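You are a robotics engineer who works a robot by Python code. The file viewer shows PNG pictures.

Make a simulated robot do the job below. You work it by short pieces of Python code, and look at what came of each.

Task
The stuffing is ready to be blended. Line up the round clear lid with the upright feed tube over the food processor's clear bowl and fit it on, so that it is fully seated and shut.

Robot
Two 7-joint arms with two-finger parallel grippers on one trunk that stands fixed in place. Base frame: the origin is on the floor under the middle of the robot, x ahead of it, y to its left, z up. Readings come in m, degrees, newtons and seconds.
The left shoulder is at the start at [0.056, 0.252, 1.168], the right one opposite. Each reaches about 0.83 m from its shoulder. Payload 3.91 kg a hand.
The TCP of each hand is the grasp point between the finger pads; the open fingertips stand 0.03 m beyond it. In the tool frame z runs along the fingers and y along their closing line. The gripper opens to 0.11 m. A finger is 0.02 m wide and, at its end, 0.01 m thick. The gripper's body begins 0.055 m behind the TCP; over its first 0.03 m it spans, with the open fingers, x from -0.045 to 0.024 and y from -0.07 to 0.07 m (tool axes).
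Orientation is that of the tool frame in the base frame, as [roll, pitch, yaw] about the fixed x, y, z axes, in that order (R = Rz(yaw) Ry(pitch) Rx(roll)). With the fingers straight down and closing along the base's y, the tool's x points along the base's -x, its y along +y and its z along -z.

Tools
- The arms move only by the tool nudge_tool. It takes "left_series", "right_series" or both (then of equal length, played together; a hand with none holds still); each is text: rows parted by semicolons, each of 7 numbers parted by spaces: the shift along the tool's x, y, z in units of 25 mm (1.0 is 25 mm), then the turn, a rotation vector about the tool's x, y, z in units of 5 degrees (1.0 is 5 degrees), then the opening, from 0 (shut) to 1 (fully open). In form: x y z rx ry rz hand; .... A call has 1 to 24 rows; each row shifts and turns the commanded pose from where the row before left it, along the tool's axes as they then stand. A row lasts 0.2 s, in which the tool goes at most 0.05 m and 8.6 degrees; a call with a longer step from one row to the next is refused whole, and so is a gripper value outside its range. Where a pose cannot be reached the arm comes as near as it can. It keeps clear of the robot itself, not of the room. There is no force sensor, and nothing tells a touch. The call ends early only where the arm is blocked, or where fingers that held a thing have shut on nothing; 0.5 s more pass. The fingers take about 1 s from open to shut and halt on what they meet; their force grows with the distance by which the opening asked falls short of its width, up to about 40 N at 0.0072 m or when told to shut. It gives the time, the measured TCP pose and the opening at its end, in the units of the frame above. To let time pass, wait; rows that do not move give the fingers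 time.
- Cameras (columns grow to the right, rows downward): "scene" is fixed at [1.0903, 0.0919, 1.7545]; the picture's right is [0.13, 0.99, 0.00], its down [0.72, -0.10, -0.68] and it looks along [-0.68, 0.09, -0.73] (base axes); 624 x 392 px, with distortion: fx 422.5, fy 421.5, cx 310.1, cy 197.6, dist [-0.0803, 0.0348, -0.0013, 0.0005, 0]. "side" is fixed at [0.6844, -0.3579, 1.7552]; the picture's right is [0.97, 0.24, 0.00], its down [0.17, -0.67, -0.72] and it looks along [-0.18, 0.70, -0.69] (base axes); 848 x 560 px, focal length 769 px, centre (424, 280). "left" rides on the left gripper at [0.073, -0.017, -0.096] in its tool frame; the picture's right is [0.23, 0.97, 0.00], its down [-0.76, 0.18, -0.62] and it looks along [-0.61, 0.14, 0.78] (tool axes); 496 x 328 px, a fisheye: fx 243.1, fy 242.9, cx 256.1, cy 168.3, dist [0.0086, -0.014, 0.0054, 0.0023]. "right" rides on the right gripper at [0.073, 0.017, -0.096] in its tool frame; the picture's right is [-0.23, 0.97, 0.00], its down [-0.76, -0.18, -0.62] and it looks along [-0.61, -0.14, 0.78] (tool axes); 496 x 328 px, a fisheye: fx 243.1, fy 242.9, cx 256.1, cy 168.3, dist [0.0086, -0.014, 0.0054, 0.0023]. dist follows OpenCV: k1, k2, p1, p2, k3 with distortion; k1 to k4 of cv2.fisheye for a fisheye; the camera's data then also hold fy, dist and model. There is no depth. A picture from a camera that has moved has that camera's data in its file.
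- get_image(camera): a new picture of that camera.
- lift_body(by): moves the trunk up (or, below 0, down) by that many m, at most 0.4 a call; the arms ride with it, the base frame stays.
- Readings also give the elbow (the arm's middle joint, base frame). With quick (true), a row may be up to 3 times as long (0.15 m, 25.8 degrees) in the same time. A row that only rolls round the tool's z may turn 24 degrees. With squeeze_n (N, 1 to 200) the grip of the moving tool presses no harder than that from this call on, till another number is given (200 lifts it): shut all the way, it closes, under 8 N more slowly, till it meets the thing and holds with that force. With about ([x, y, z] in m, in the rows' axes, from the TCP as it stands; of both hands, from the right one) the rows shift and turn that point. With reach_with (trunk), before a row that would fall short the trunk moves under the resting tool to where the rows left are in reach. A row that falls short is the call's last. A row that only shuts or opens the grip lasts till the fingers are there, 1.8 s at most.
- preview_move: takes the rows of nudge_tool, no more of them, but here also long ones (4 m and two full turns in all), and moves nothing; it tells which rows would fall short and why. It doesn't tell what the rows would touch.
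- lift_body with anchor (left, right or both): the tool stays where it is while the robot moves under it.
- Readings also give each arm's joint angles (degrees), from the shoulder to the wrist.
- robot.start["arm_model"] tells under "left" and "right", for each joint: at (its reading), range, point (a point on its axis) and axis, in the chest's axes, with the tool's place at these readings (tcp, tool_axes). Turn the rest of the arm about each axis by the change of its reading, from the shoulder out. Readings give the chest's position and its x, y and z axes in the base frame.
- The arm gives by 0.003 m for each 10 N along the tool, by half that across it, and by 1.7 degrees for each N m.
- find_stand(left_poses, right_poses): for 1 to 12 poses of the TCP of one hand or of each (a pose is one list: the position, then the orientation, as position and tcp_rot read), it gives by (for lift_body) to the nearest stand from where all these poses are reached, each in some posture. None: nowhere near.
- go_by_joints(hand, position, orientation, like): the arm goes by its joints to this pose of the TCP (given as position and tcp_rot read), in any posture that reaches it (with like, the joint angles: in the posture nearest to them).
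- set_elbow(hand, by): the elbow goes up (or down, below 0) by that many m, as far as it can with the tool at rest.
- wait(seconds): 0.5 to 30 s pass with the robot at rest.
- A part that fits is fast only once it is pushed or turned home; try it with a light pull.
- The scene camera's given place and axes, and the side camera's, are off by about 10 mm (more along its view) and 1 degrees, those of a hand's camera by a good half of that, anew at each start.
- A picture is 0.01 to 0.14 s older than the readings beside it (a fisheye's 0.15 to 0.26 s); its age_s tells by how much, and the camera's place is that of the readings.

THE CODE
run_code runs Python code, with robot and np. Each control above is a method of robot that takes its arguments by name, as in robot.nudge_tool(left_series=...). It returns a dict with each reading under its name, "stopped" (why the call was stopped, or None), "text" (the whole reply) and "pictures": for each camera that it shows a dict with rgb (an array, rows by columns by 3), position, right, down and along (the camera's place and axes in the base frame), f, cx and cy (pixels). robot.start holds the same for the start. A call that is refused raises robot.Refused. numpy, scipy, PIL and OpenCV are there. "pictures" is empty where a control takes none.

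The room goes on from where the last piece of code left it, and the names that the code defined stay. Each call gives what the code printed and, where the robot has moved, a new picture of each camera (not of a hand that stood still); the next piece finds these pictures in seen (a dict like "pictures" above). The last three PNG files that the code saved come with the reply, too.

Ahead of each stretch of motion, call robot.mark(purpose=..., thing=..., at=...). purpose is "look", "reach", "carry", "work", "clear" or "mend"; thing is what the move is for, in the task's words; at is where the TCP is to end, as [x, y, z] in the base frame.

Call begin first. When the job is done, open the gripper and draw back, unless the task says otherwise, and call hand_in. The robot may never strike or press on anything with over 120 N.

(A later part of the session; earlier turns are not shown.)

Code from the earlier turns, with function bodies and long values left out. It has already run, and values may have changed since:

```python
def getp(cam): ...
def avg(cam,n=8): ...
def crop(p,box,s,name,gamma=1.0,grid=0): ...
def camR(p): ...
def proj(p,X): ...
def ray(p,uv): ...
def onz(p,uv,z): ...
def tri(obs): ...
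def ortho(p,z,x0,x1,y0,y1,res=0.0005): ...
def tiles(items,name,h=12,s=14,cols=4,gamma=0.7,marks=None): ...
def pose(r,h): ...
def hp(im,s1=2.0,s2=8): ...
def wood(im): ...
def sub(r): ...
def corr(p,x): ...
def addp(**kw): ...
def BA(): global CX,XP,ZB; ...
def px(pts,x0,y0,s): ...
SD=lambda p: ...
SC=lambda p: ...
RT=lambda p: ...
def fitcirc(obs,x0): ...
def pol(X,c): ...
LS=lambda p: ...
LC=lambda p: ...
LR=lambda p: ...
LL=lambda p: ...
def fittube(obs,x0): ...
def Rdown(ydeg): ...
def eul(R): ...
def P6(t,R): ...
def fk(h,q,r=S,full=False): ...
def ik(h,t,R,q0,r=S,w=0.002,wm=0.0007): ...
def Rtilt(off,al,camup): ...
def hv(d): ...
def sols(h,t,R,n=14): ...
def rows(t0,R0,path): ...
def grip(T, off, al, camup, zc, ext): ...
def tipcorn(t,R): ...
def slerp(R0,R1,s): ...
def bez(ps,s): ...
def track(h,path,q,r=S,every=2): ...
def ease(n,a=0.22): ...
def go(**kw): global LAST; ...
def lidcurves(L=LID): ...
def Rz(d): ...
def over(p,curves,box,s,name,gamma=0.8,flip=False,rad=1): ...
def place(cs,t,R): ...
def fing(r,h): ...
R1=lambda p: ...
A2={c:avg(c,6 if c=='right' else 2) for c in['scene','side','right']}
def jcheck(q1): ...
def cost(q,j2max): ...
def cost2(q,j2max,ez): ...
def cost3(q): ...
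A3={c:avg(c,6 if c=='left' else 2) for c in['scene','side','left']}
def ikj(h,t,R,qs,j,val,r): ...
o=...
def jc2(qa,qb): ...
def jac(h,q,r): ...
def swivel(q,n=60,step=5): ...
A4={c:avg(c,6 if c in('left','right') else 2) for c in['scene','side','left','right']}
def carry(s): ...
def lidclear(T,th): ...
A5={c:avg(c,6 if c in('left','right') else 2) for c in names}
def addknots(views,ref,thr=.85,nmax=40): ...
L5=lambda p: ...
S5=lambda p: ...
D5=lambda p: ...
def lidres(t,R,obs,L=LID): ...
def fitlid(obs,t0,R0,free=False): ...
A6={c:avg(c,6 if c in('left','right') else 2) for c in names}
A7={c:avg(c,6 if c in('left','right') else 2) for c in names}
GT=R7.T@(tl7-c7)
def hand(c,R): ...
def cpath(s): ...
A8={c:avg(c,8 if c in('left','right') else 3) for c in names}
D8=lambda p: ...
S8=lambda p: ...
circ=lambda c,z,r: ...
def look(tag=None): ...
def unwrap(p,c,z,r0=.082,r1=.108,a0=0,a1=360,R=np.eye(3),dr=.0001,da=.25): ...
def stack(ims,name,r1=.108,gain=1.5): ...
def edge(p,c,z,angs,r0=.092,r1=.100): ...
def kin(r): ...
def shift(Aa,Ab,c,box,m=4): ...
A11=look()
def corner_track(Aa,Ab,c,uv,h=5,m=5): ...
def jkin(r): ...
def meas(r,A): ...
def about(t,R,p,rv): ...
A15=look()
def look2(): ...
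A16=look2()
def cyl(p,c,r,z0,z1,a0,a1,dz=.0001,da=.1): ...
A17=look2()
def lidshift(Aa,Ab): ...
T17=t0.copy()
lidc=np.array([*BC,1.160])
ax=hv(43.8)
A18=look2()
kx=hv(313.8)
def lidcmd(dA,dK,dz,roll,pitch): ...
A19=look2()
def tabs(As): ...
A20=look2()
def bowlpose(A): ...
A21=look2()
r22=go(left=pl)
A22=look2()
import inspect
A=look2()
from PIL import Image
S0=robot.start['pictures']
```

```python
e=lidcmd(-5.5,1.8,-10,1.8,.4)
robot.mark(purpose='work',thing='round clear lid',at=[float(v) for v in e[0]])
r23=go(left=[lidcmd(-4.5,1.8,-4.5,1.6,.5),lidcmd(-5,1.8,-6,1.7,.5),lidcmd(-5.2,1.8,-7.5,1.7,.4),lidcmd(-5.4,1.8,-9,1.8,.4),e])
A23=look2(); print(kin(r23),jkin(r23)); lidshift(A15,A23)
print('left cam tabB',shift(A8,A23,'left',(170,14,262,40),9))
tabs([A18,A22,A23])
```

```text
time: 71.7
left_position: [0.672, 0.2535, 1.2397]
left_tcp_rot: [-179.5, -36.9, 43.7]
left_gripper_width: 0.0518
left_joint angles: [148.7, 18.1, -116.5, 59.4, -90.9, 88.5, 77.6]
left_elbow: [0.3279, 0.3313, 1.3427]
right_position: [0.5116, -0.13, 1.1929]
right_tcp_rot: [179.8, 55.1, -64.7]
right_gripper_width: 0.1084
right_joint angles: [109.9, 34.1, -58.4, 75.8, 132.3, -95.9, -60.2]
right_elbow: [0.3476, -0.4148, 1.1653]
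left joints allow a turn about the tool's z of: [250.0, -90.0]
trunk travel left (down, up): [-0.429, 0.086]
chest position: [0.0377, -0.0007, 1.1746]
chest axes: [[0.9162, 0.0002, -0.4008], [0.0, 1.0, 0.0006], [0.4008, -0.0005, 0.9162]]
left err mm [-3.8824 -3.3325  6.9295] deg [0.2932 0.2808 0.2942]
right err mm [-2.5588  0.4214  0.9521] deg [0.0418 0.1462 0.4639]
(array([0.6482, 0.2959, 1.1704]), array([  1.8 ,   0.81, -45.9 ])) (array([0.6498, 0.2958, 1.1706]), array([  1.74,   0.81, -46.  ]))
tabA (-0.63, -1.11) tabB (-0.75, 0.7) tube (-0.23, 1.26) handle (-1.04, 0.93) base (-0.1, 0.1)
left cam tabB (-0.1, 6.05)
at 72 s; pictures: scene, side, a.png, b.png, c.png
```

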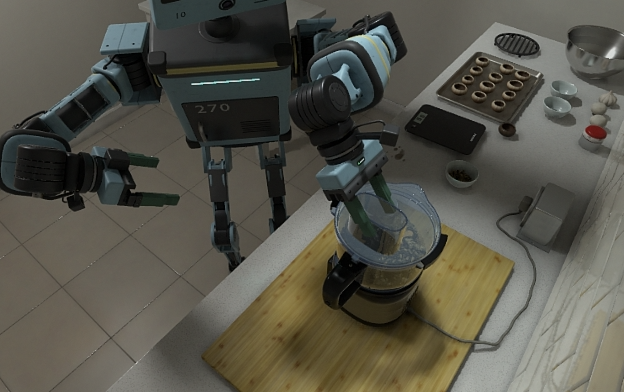

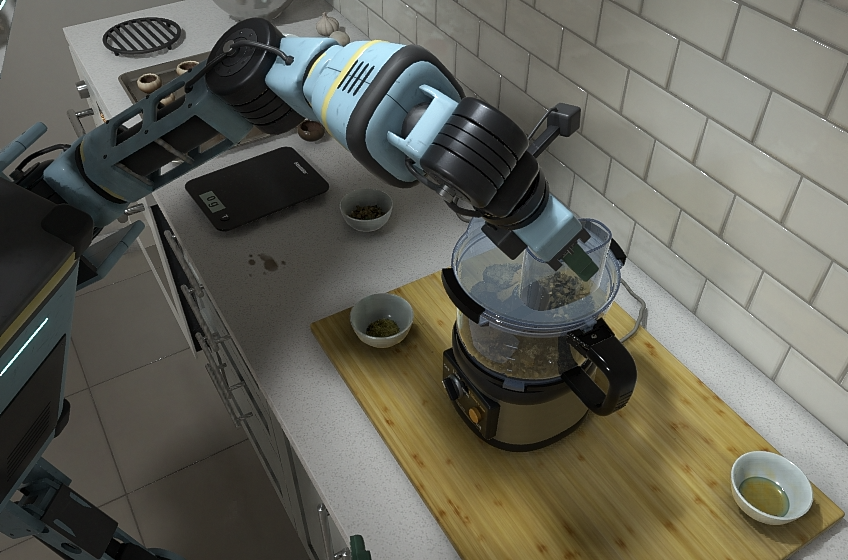

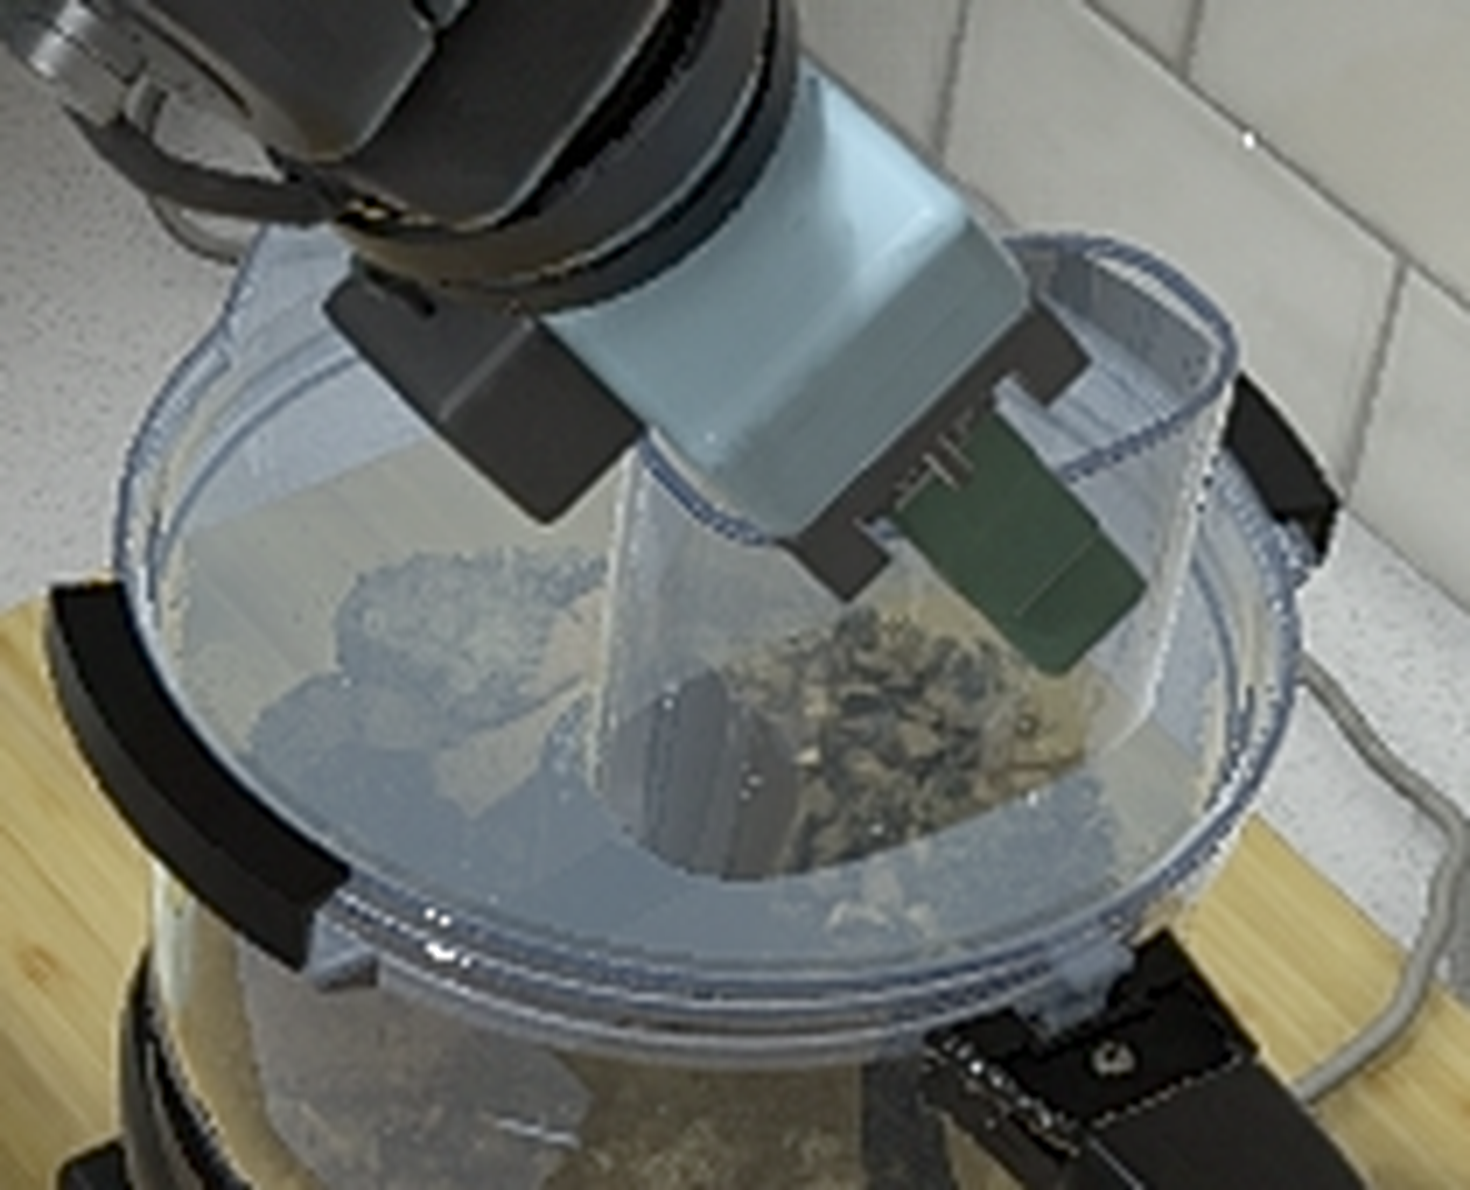

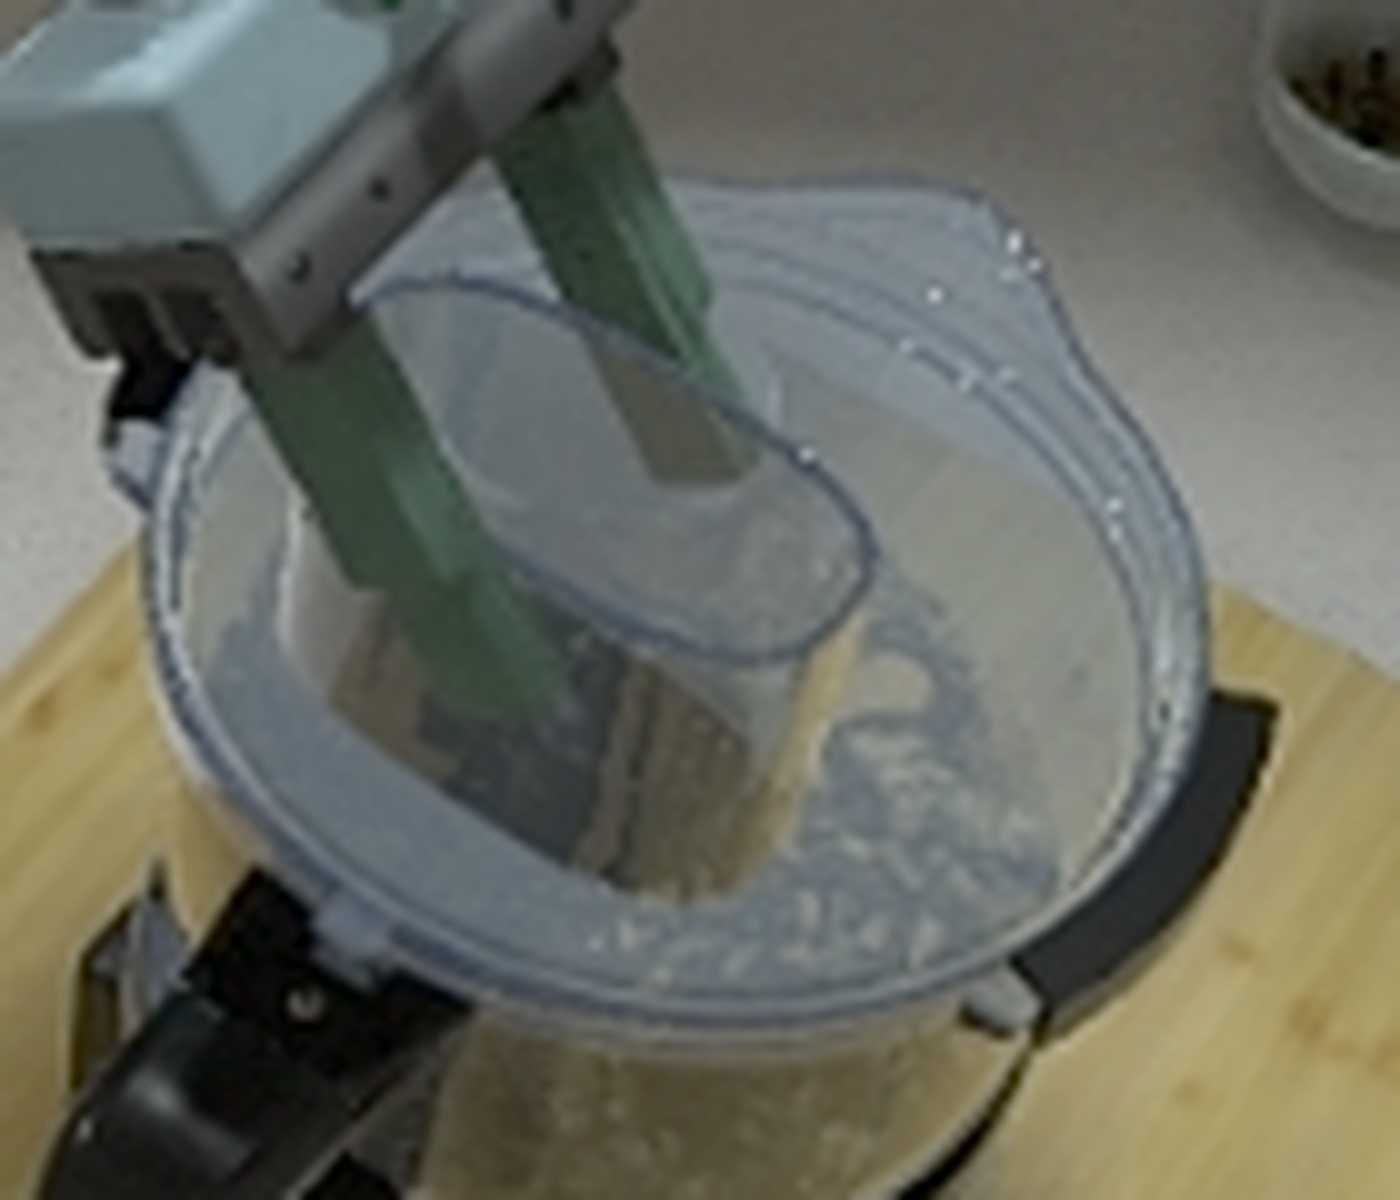

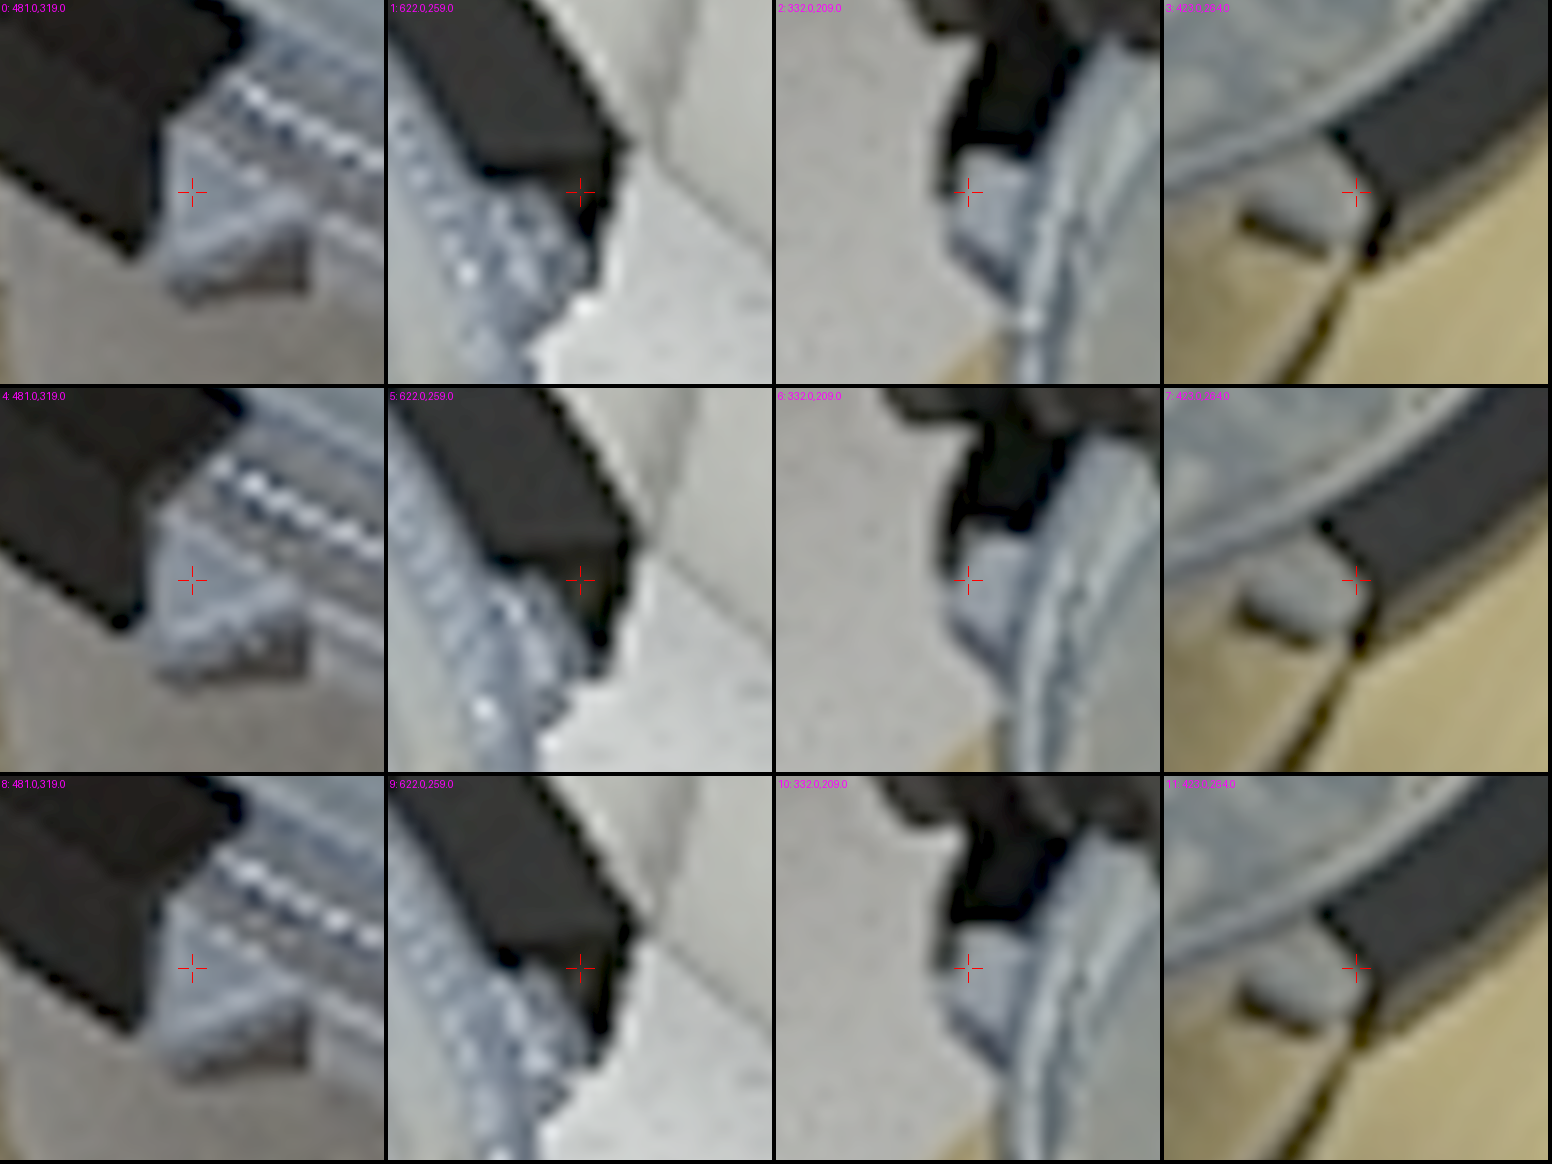

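```python
ims=[]
for AA in (A2,A3,A4,A5,A6,A7):
    ims.append(np.hstack([AA['left']['rgb'],AA['right']['rgb']]))
Image.fromarray(np.vstack(ims[:3])).resize((1488,1476),Image.LANCZOS).save('a.png')
Image.fromarray(np.vstack(ims[3:])).resize((1488,1476),Image.LANCZOS).save('b.png')
o=[np.array(crop(AA['right'],(85,145,170,195),12,None,0.75).rotate(180)) for AA in (A7,A8,A11,A15,A18,A23)]
Image.fromarray(np.vstack([np.hstack(o[0:2]),np.hstack(o[2:4]),np.hstack(o[4:6])])).save('c.png')
```

```text
Traceback (most recent call last):
  File "code66", line 4, in <module>
    ims.append(np.hstack([AA['left']['rgb'],AA['right']['rgb']]))
                          ~~^^^^^^^^
KeyError: 'left'
at 72 s; pictures: none, as the robot has not moved
```

```python
ims=[]
for AA in (A2,A3,A4,A5,A6,A7):
    ims.append(np.hstack([AA[k]['rgb'] if k in AA else np.zeros((328,496,3),np.uint8) for k in('left','right')]))
Image.fromarray(np.vstack(ims[:3])).resize((1488,1476),Image.LANCZOS).save('a.png')
Image.fromarray(np.vstack(ims[3:])).resize((1488,1476),Image.LANCZOS).save('b.png')
o=[np.array(crop(AA['right'],(85,145,170,195),11,None,0.75).rotate(180)) for AA in (A7,A8,A11,A15,A18,A23)]
Image.fromarray(np.vstack([np.hstack(o[0:2]),np.hstack(o[2:4]),np.hstack(o[4:6])])).save('c.png')
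```

```text
at 72 s; pictures: a.png, b.png, c.png
```

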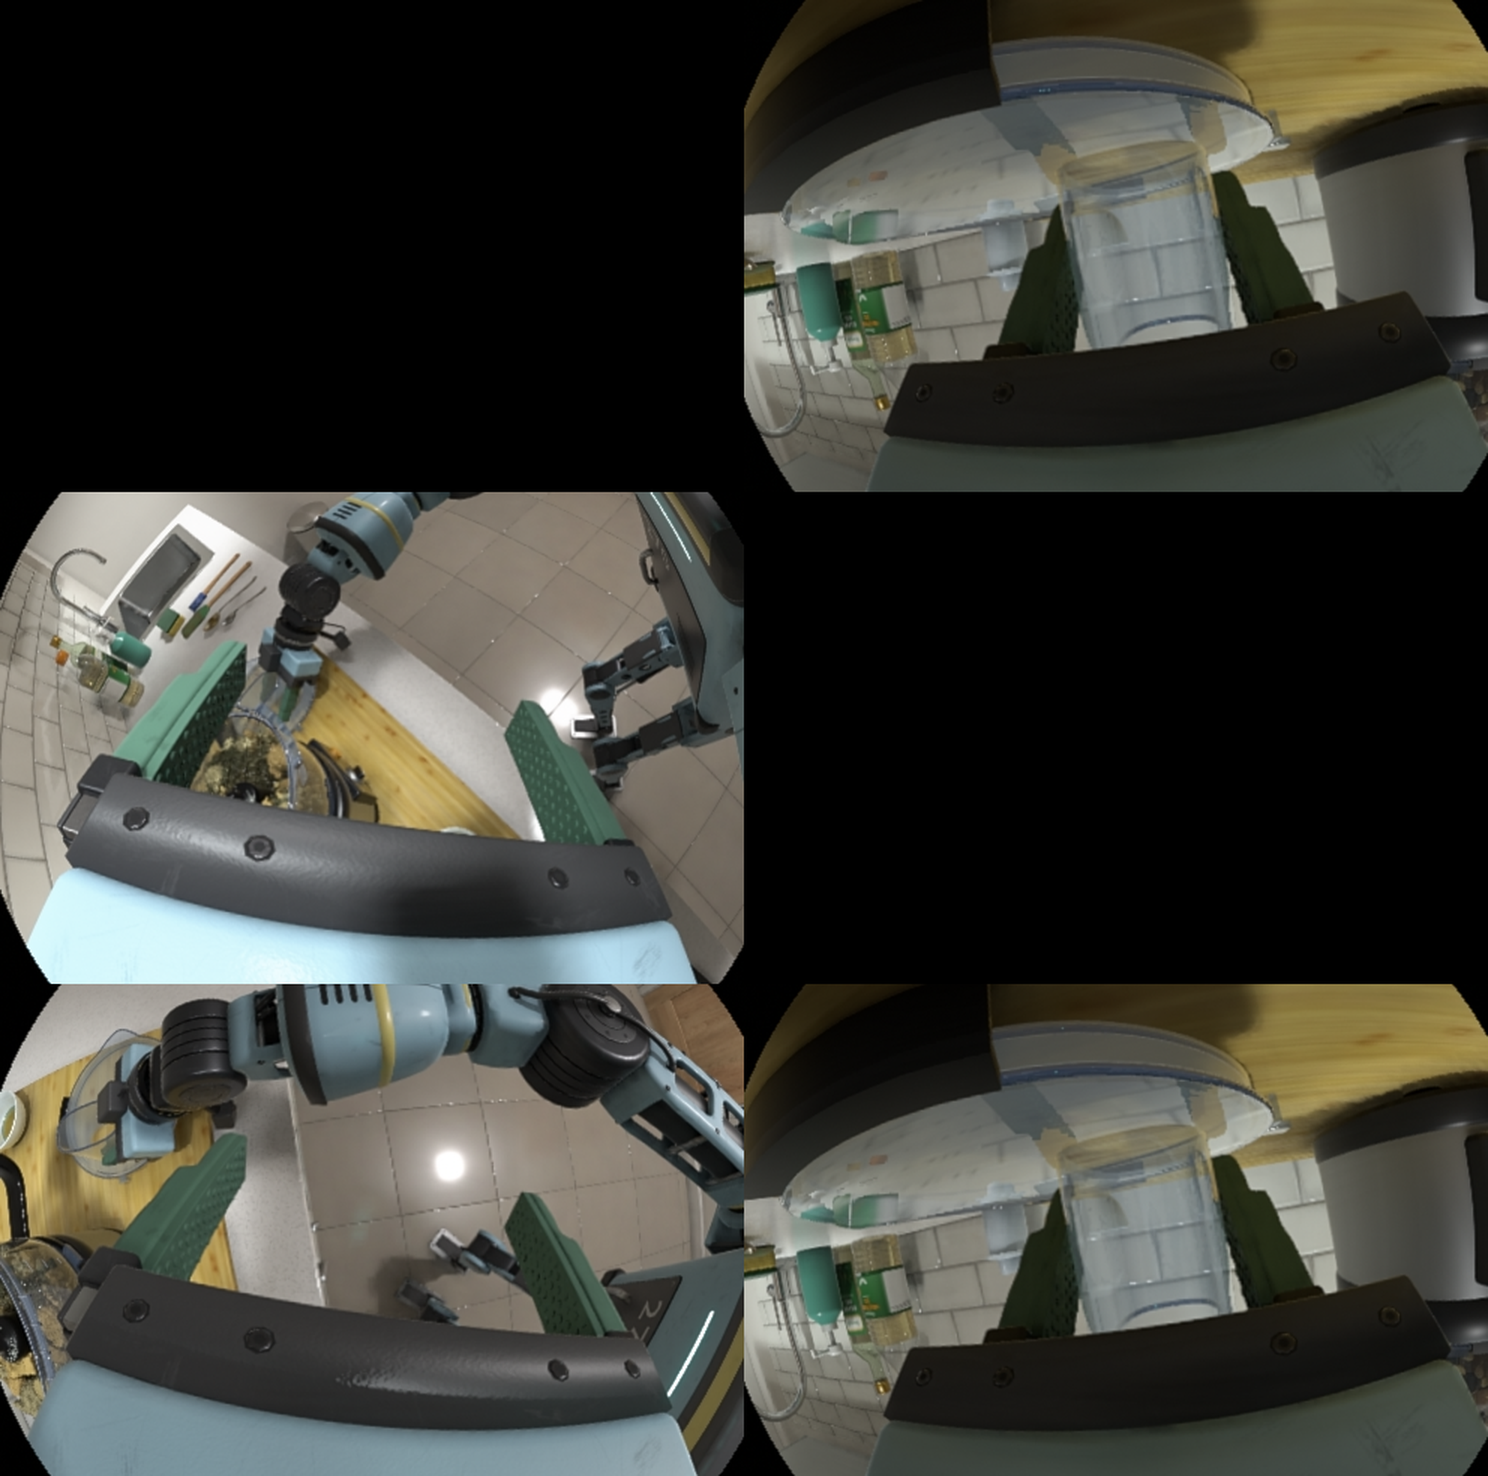

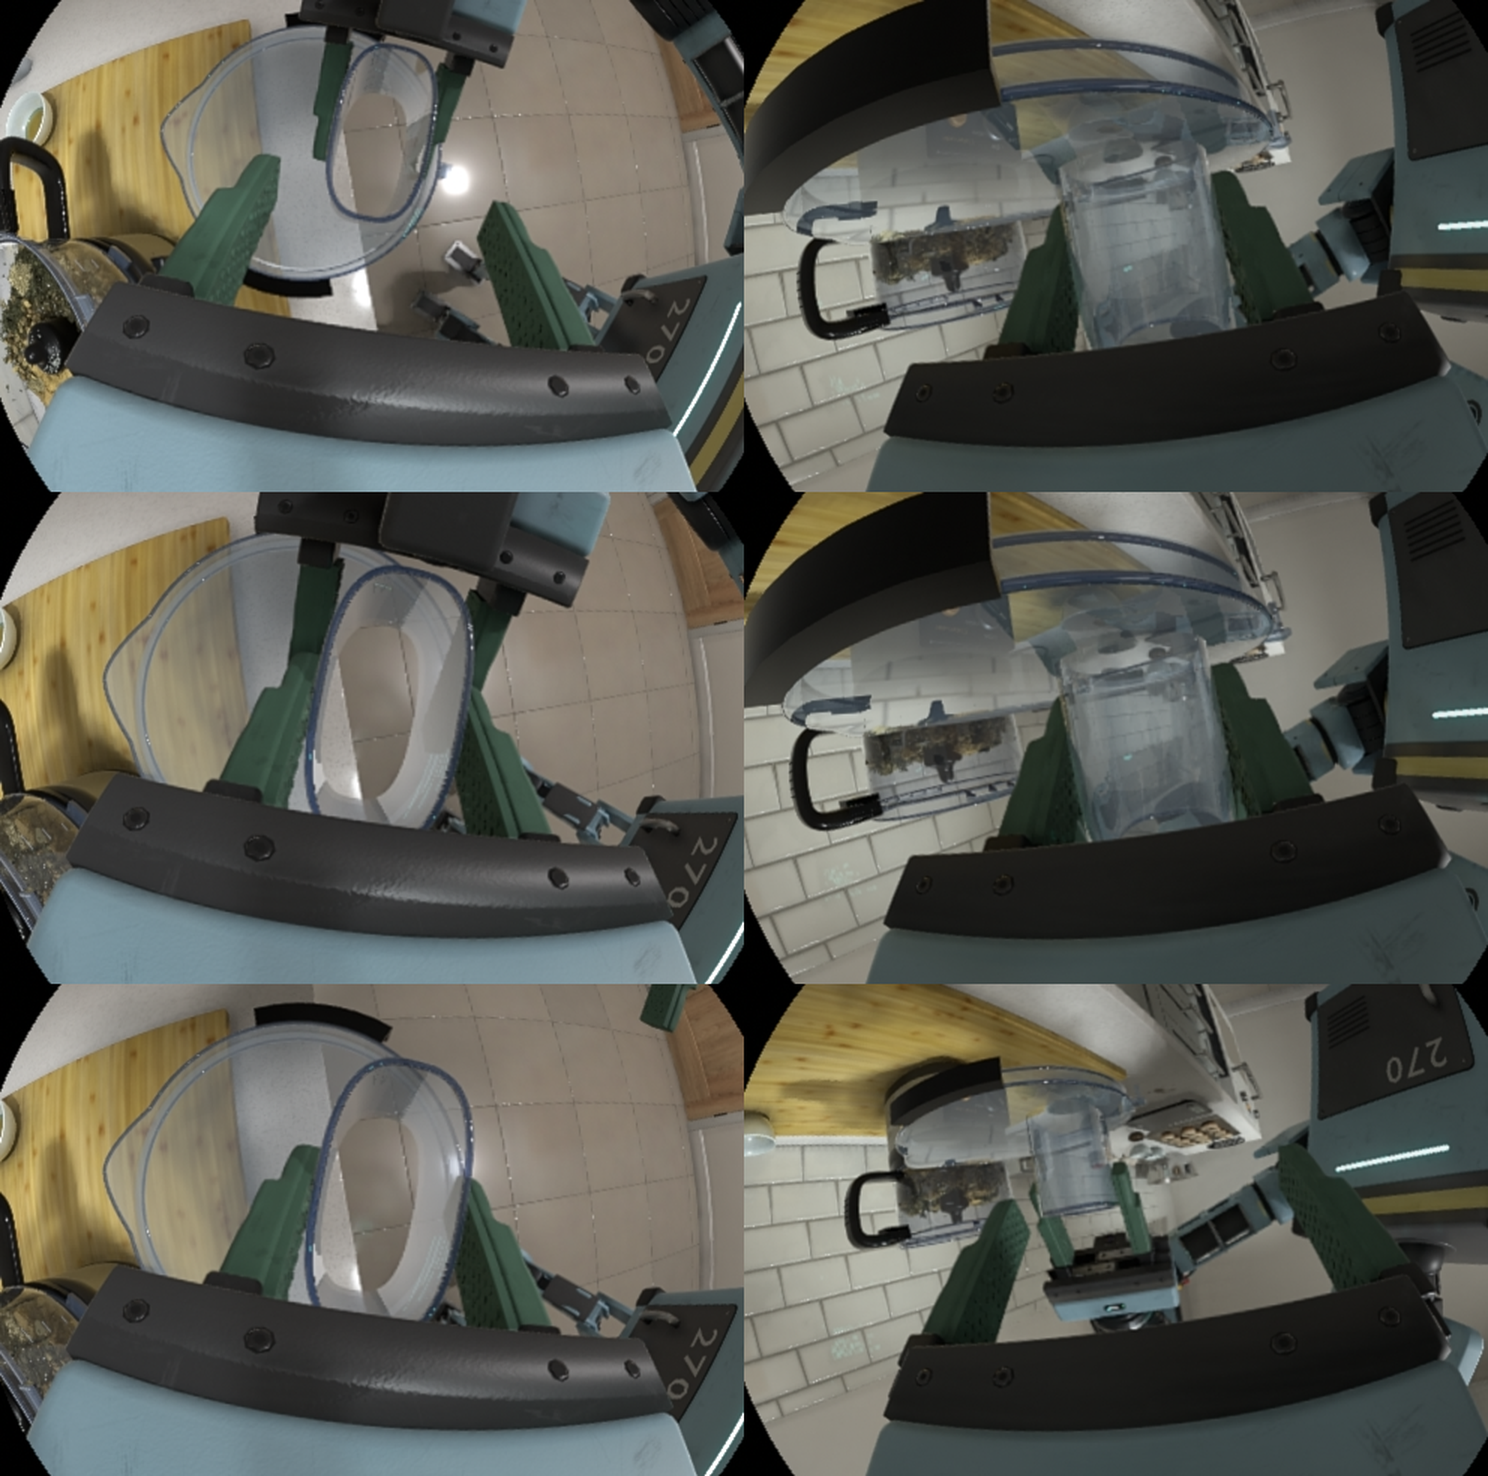

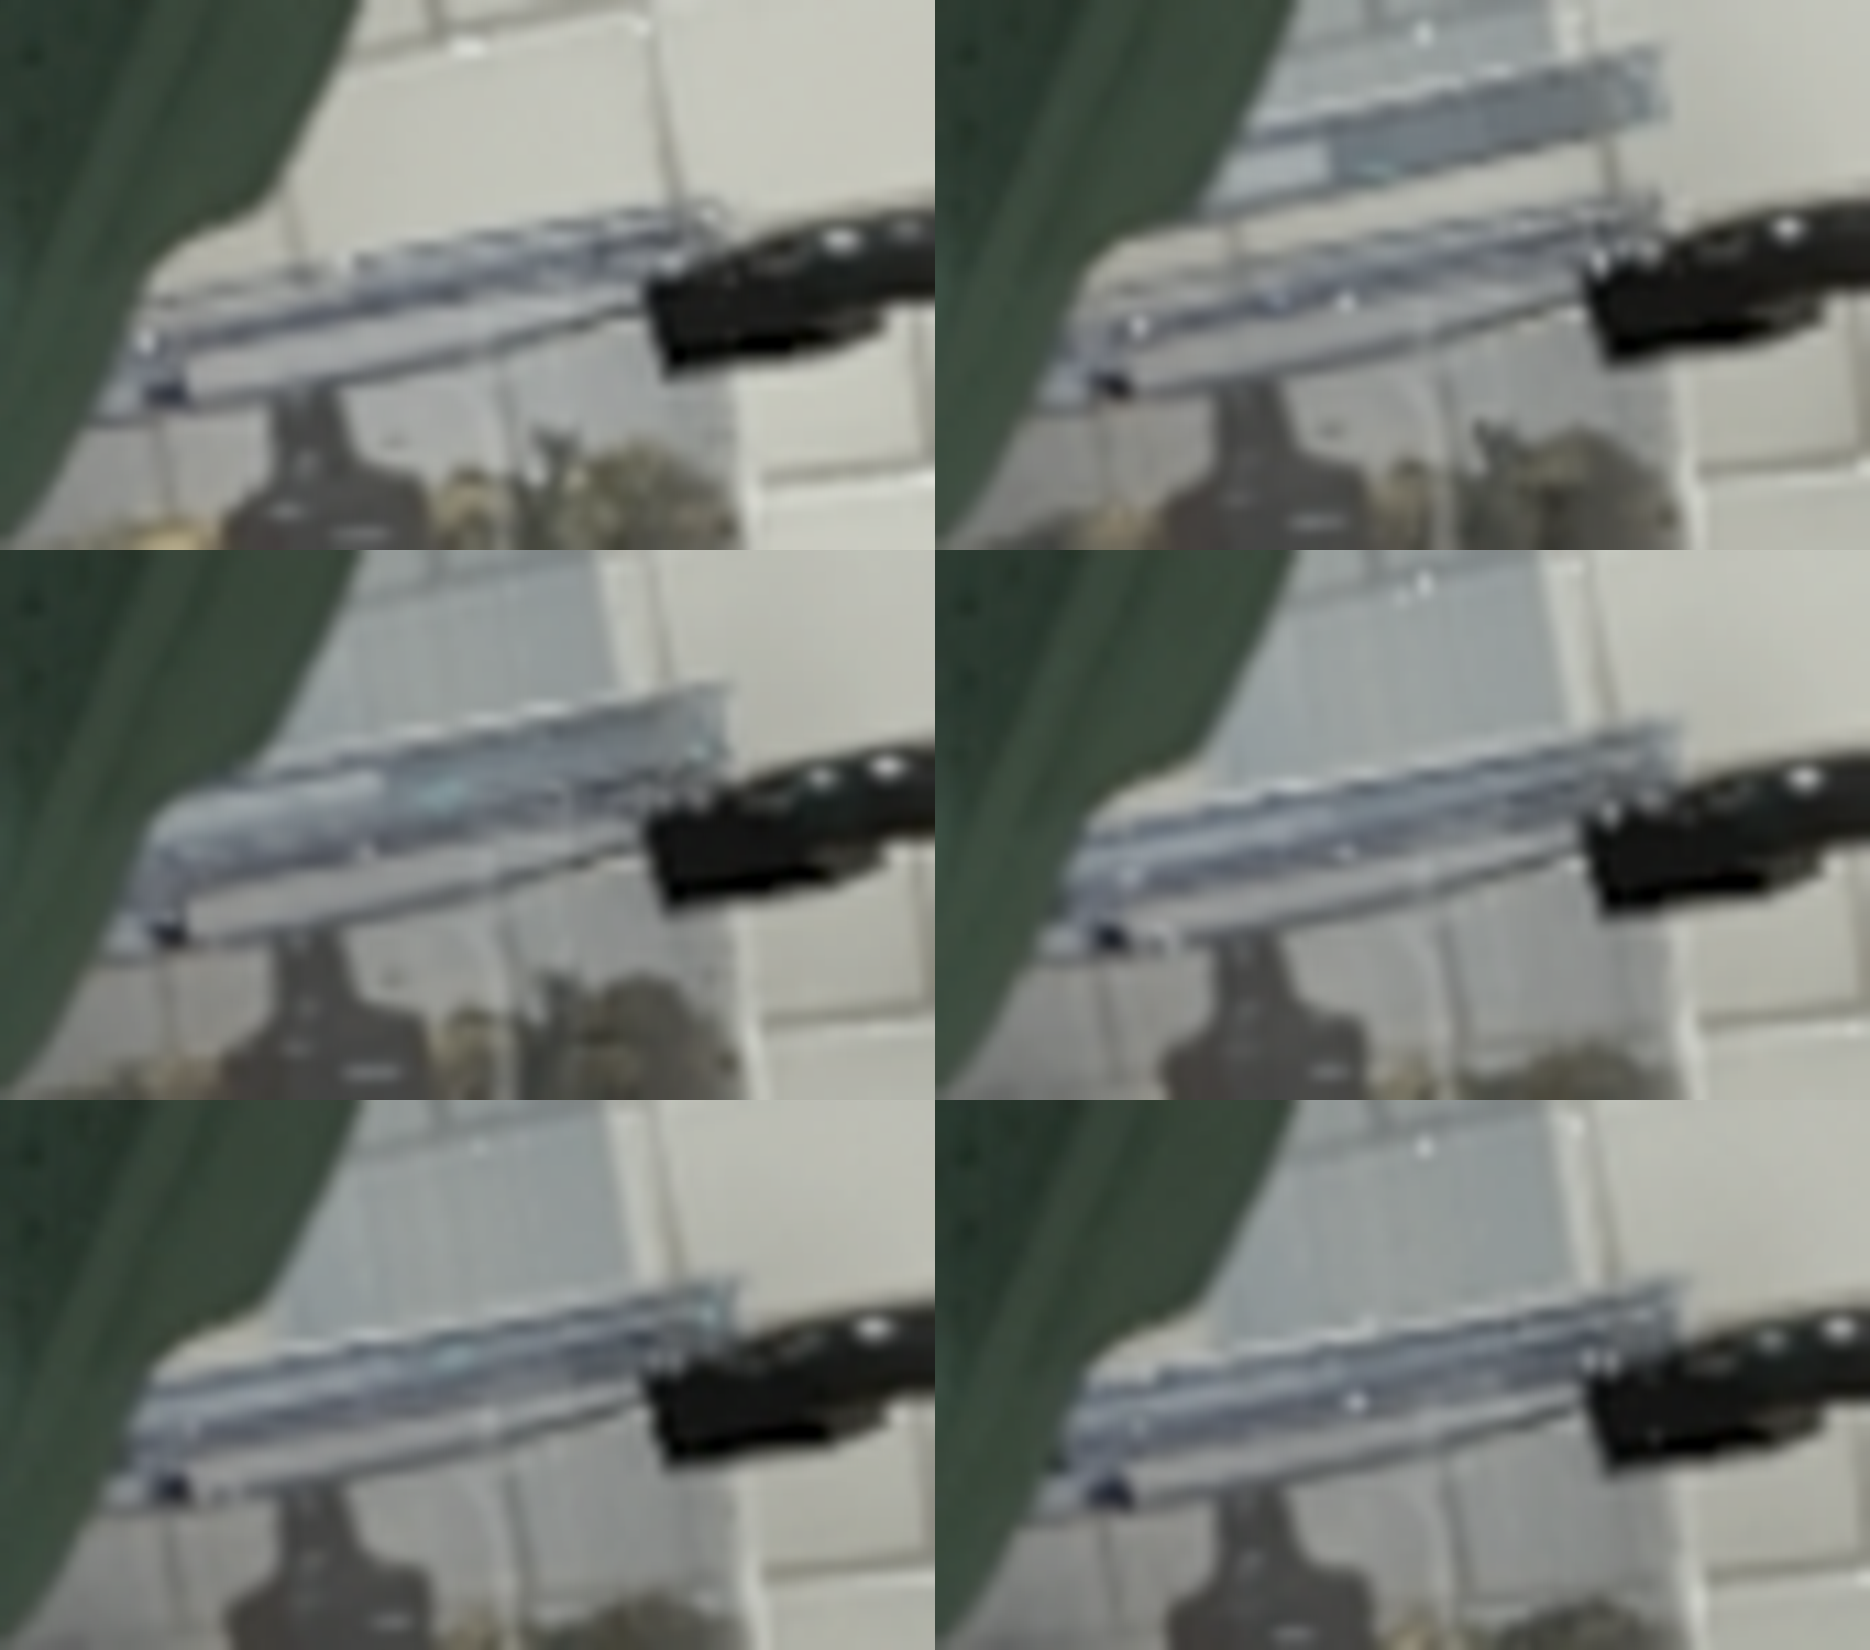

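```python
o=[np.array(crop(AA['right'],(140,0,215,85),10,None,0.5).rotate(180)) for AA in (A2,A6)]
Image.fromarray(np.hstack(o)).save('a.png')
o=[np.array(crop(AA['right'],(305,45,380,115),11,None,0.7).rotate(180)) for AA in (A2,A6)]
Image.fromarray(np.hstack(o)).save('b.png')
o=[np.array(crop(A7['right'],(90,40,270,130),9,None,0.6).rotate(180)),np.array(crop(A6['right'],(20,145,200,235),9,None,0.8).rotate(180))]
Image.fromarray(np.vstack(o)).save('c.png')
```

```text
at 72 s; pictures: a.png, b.png, c.png
```

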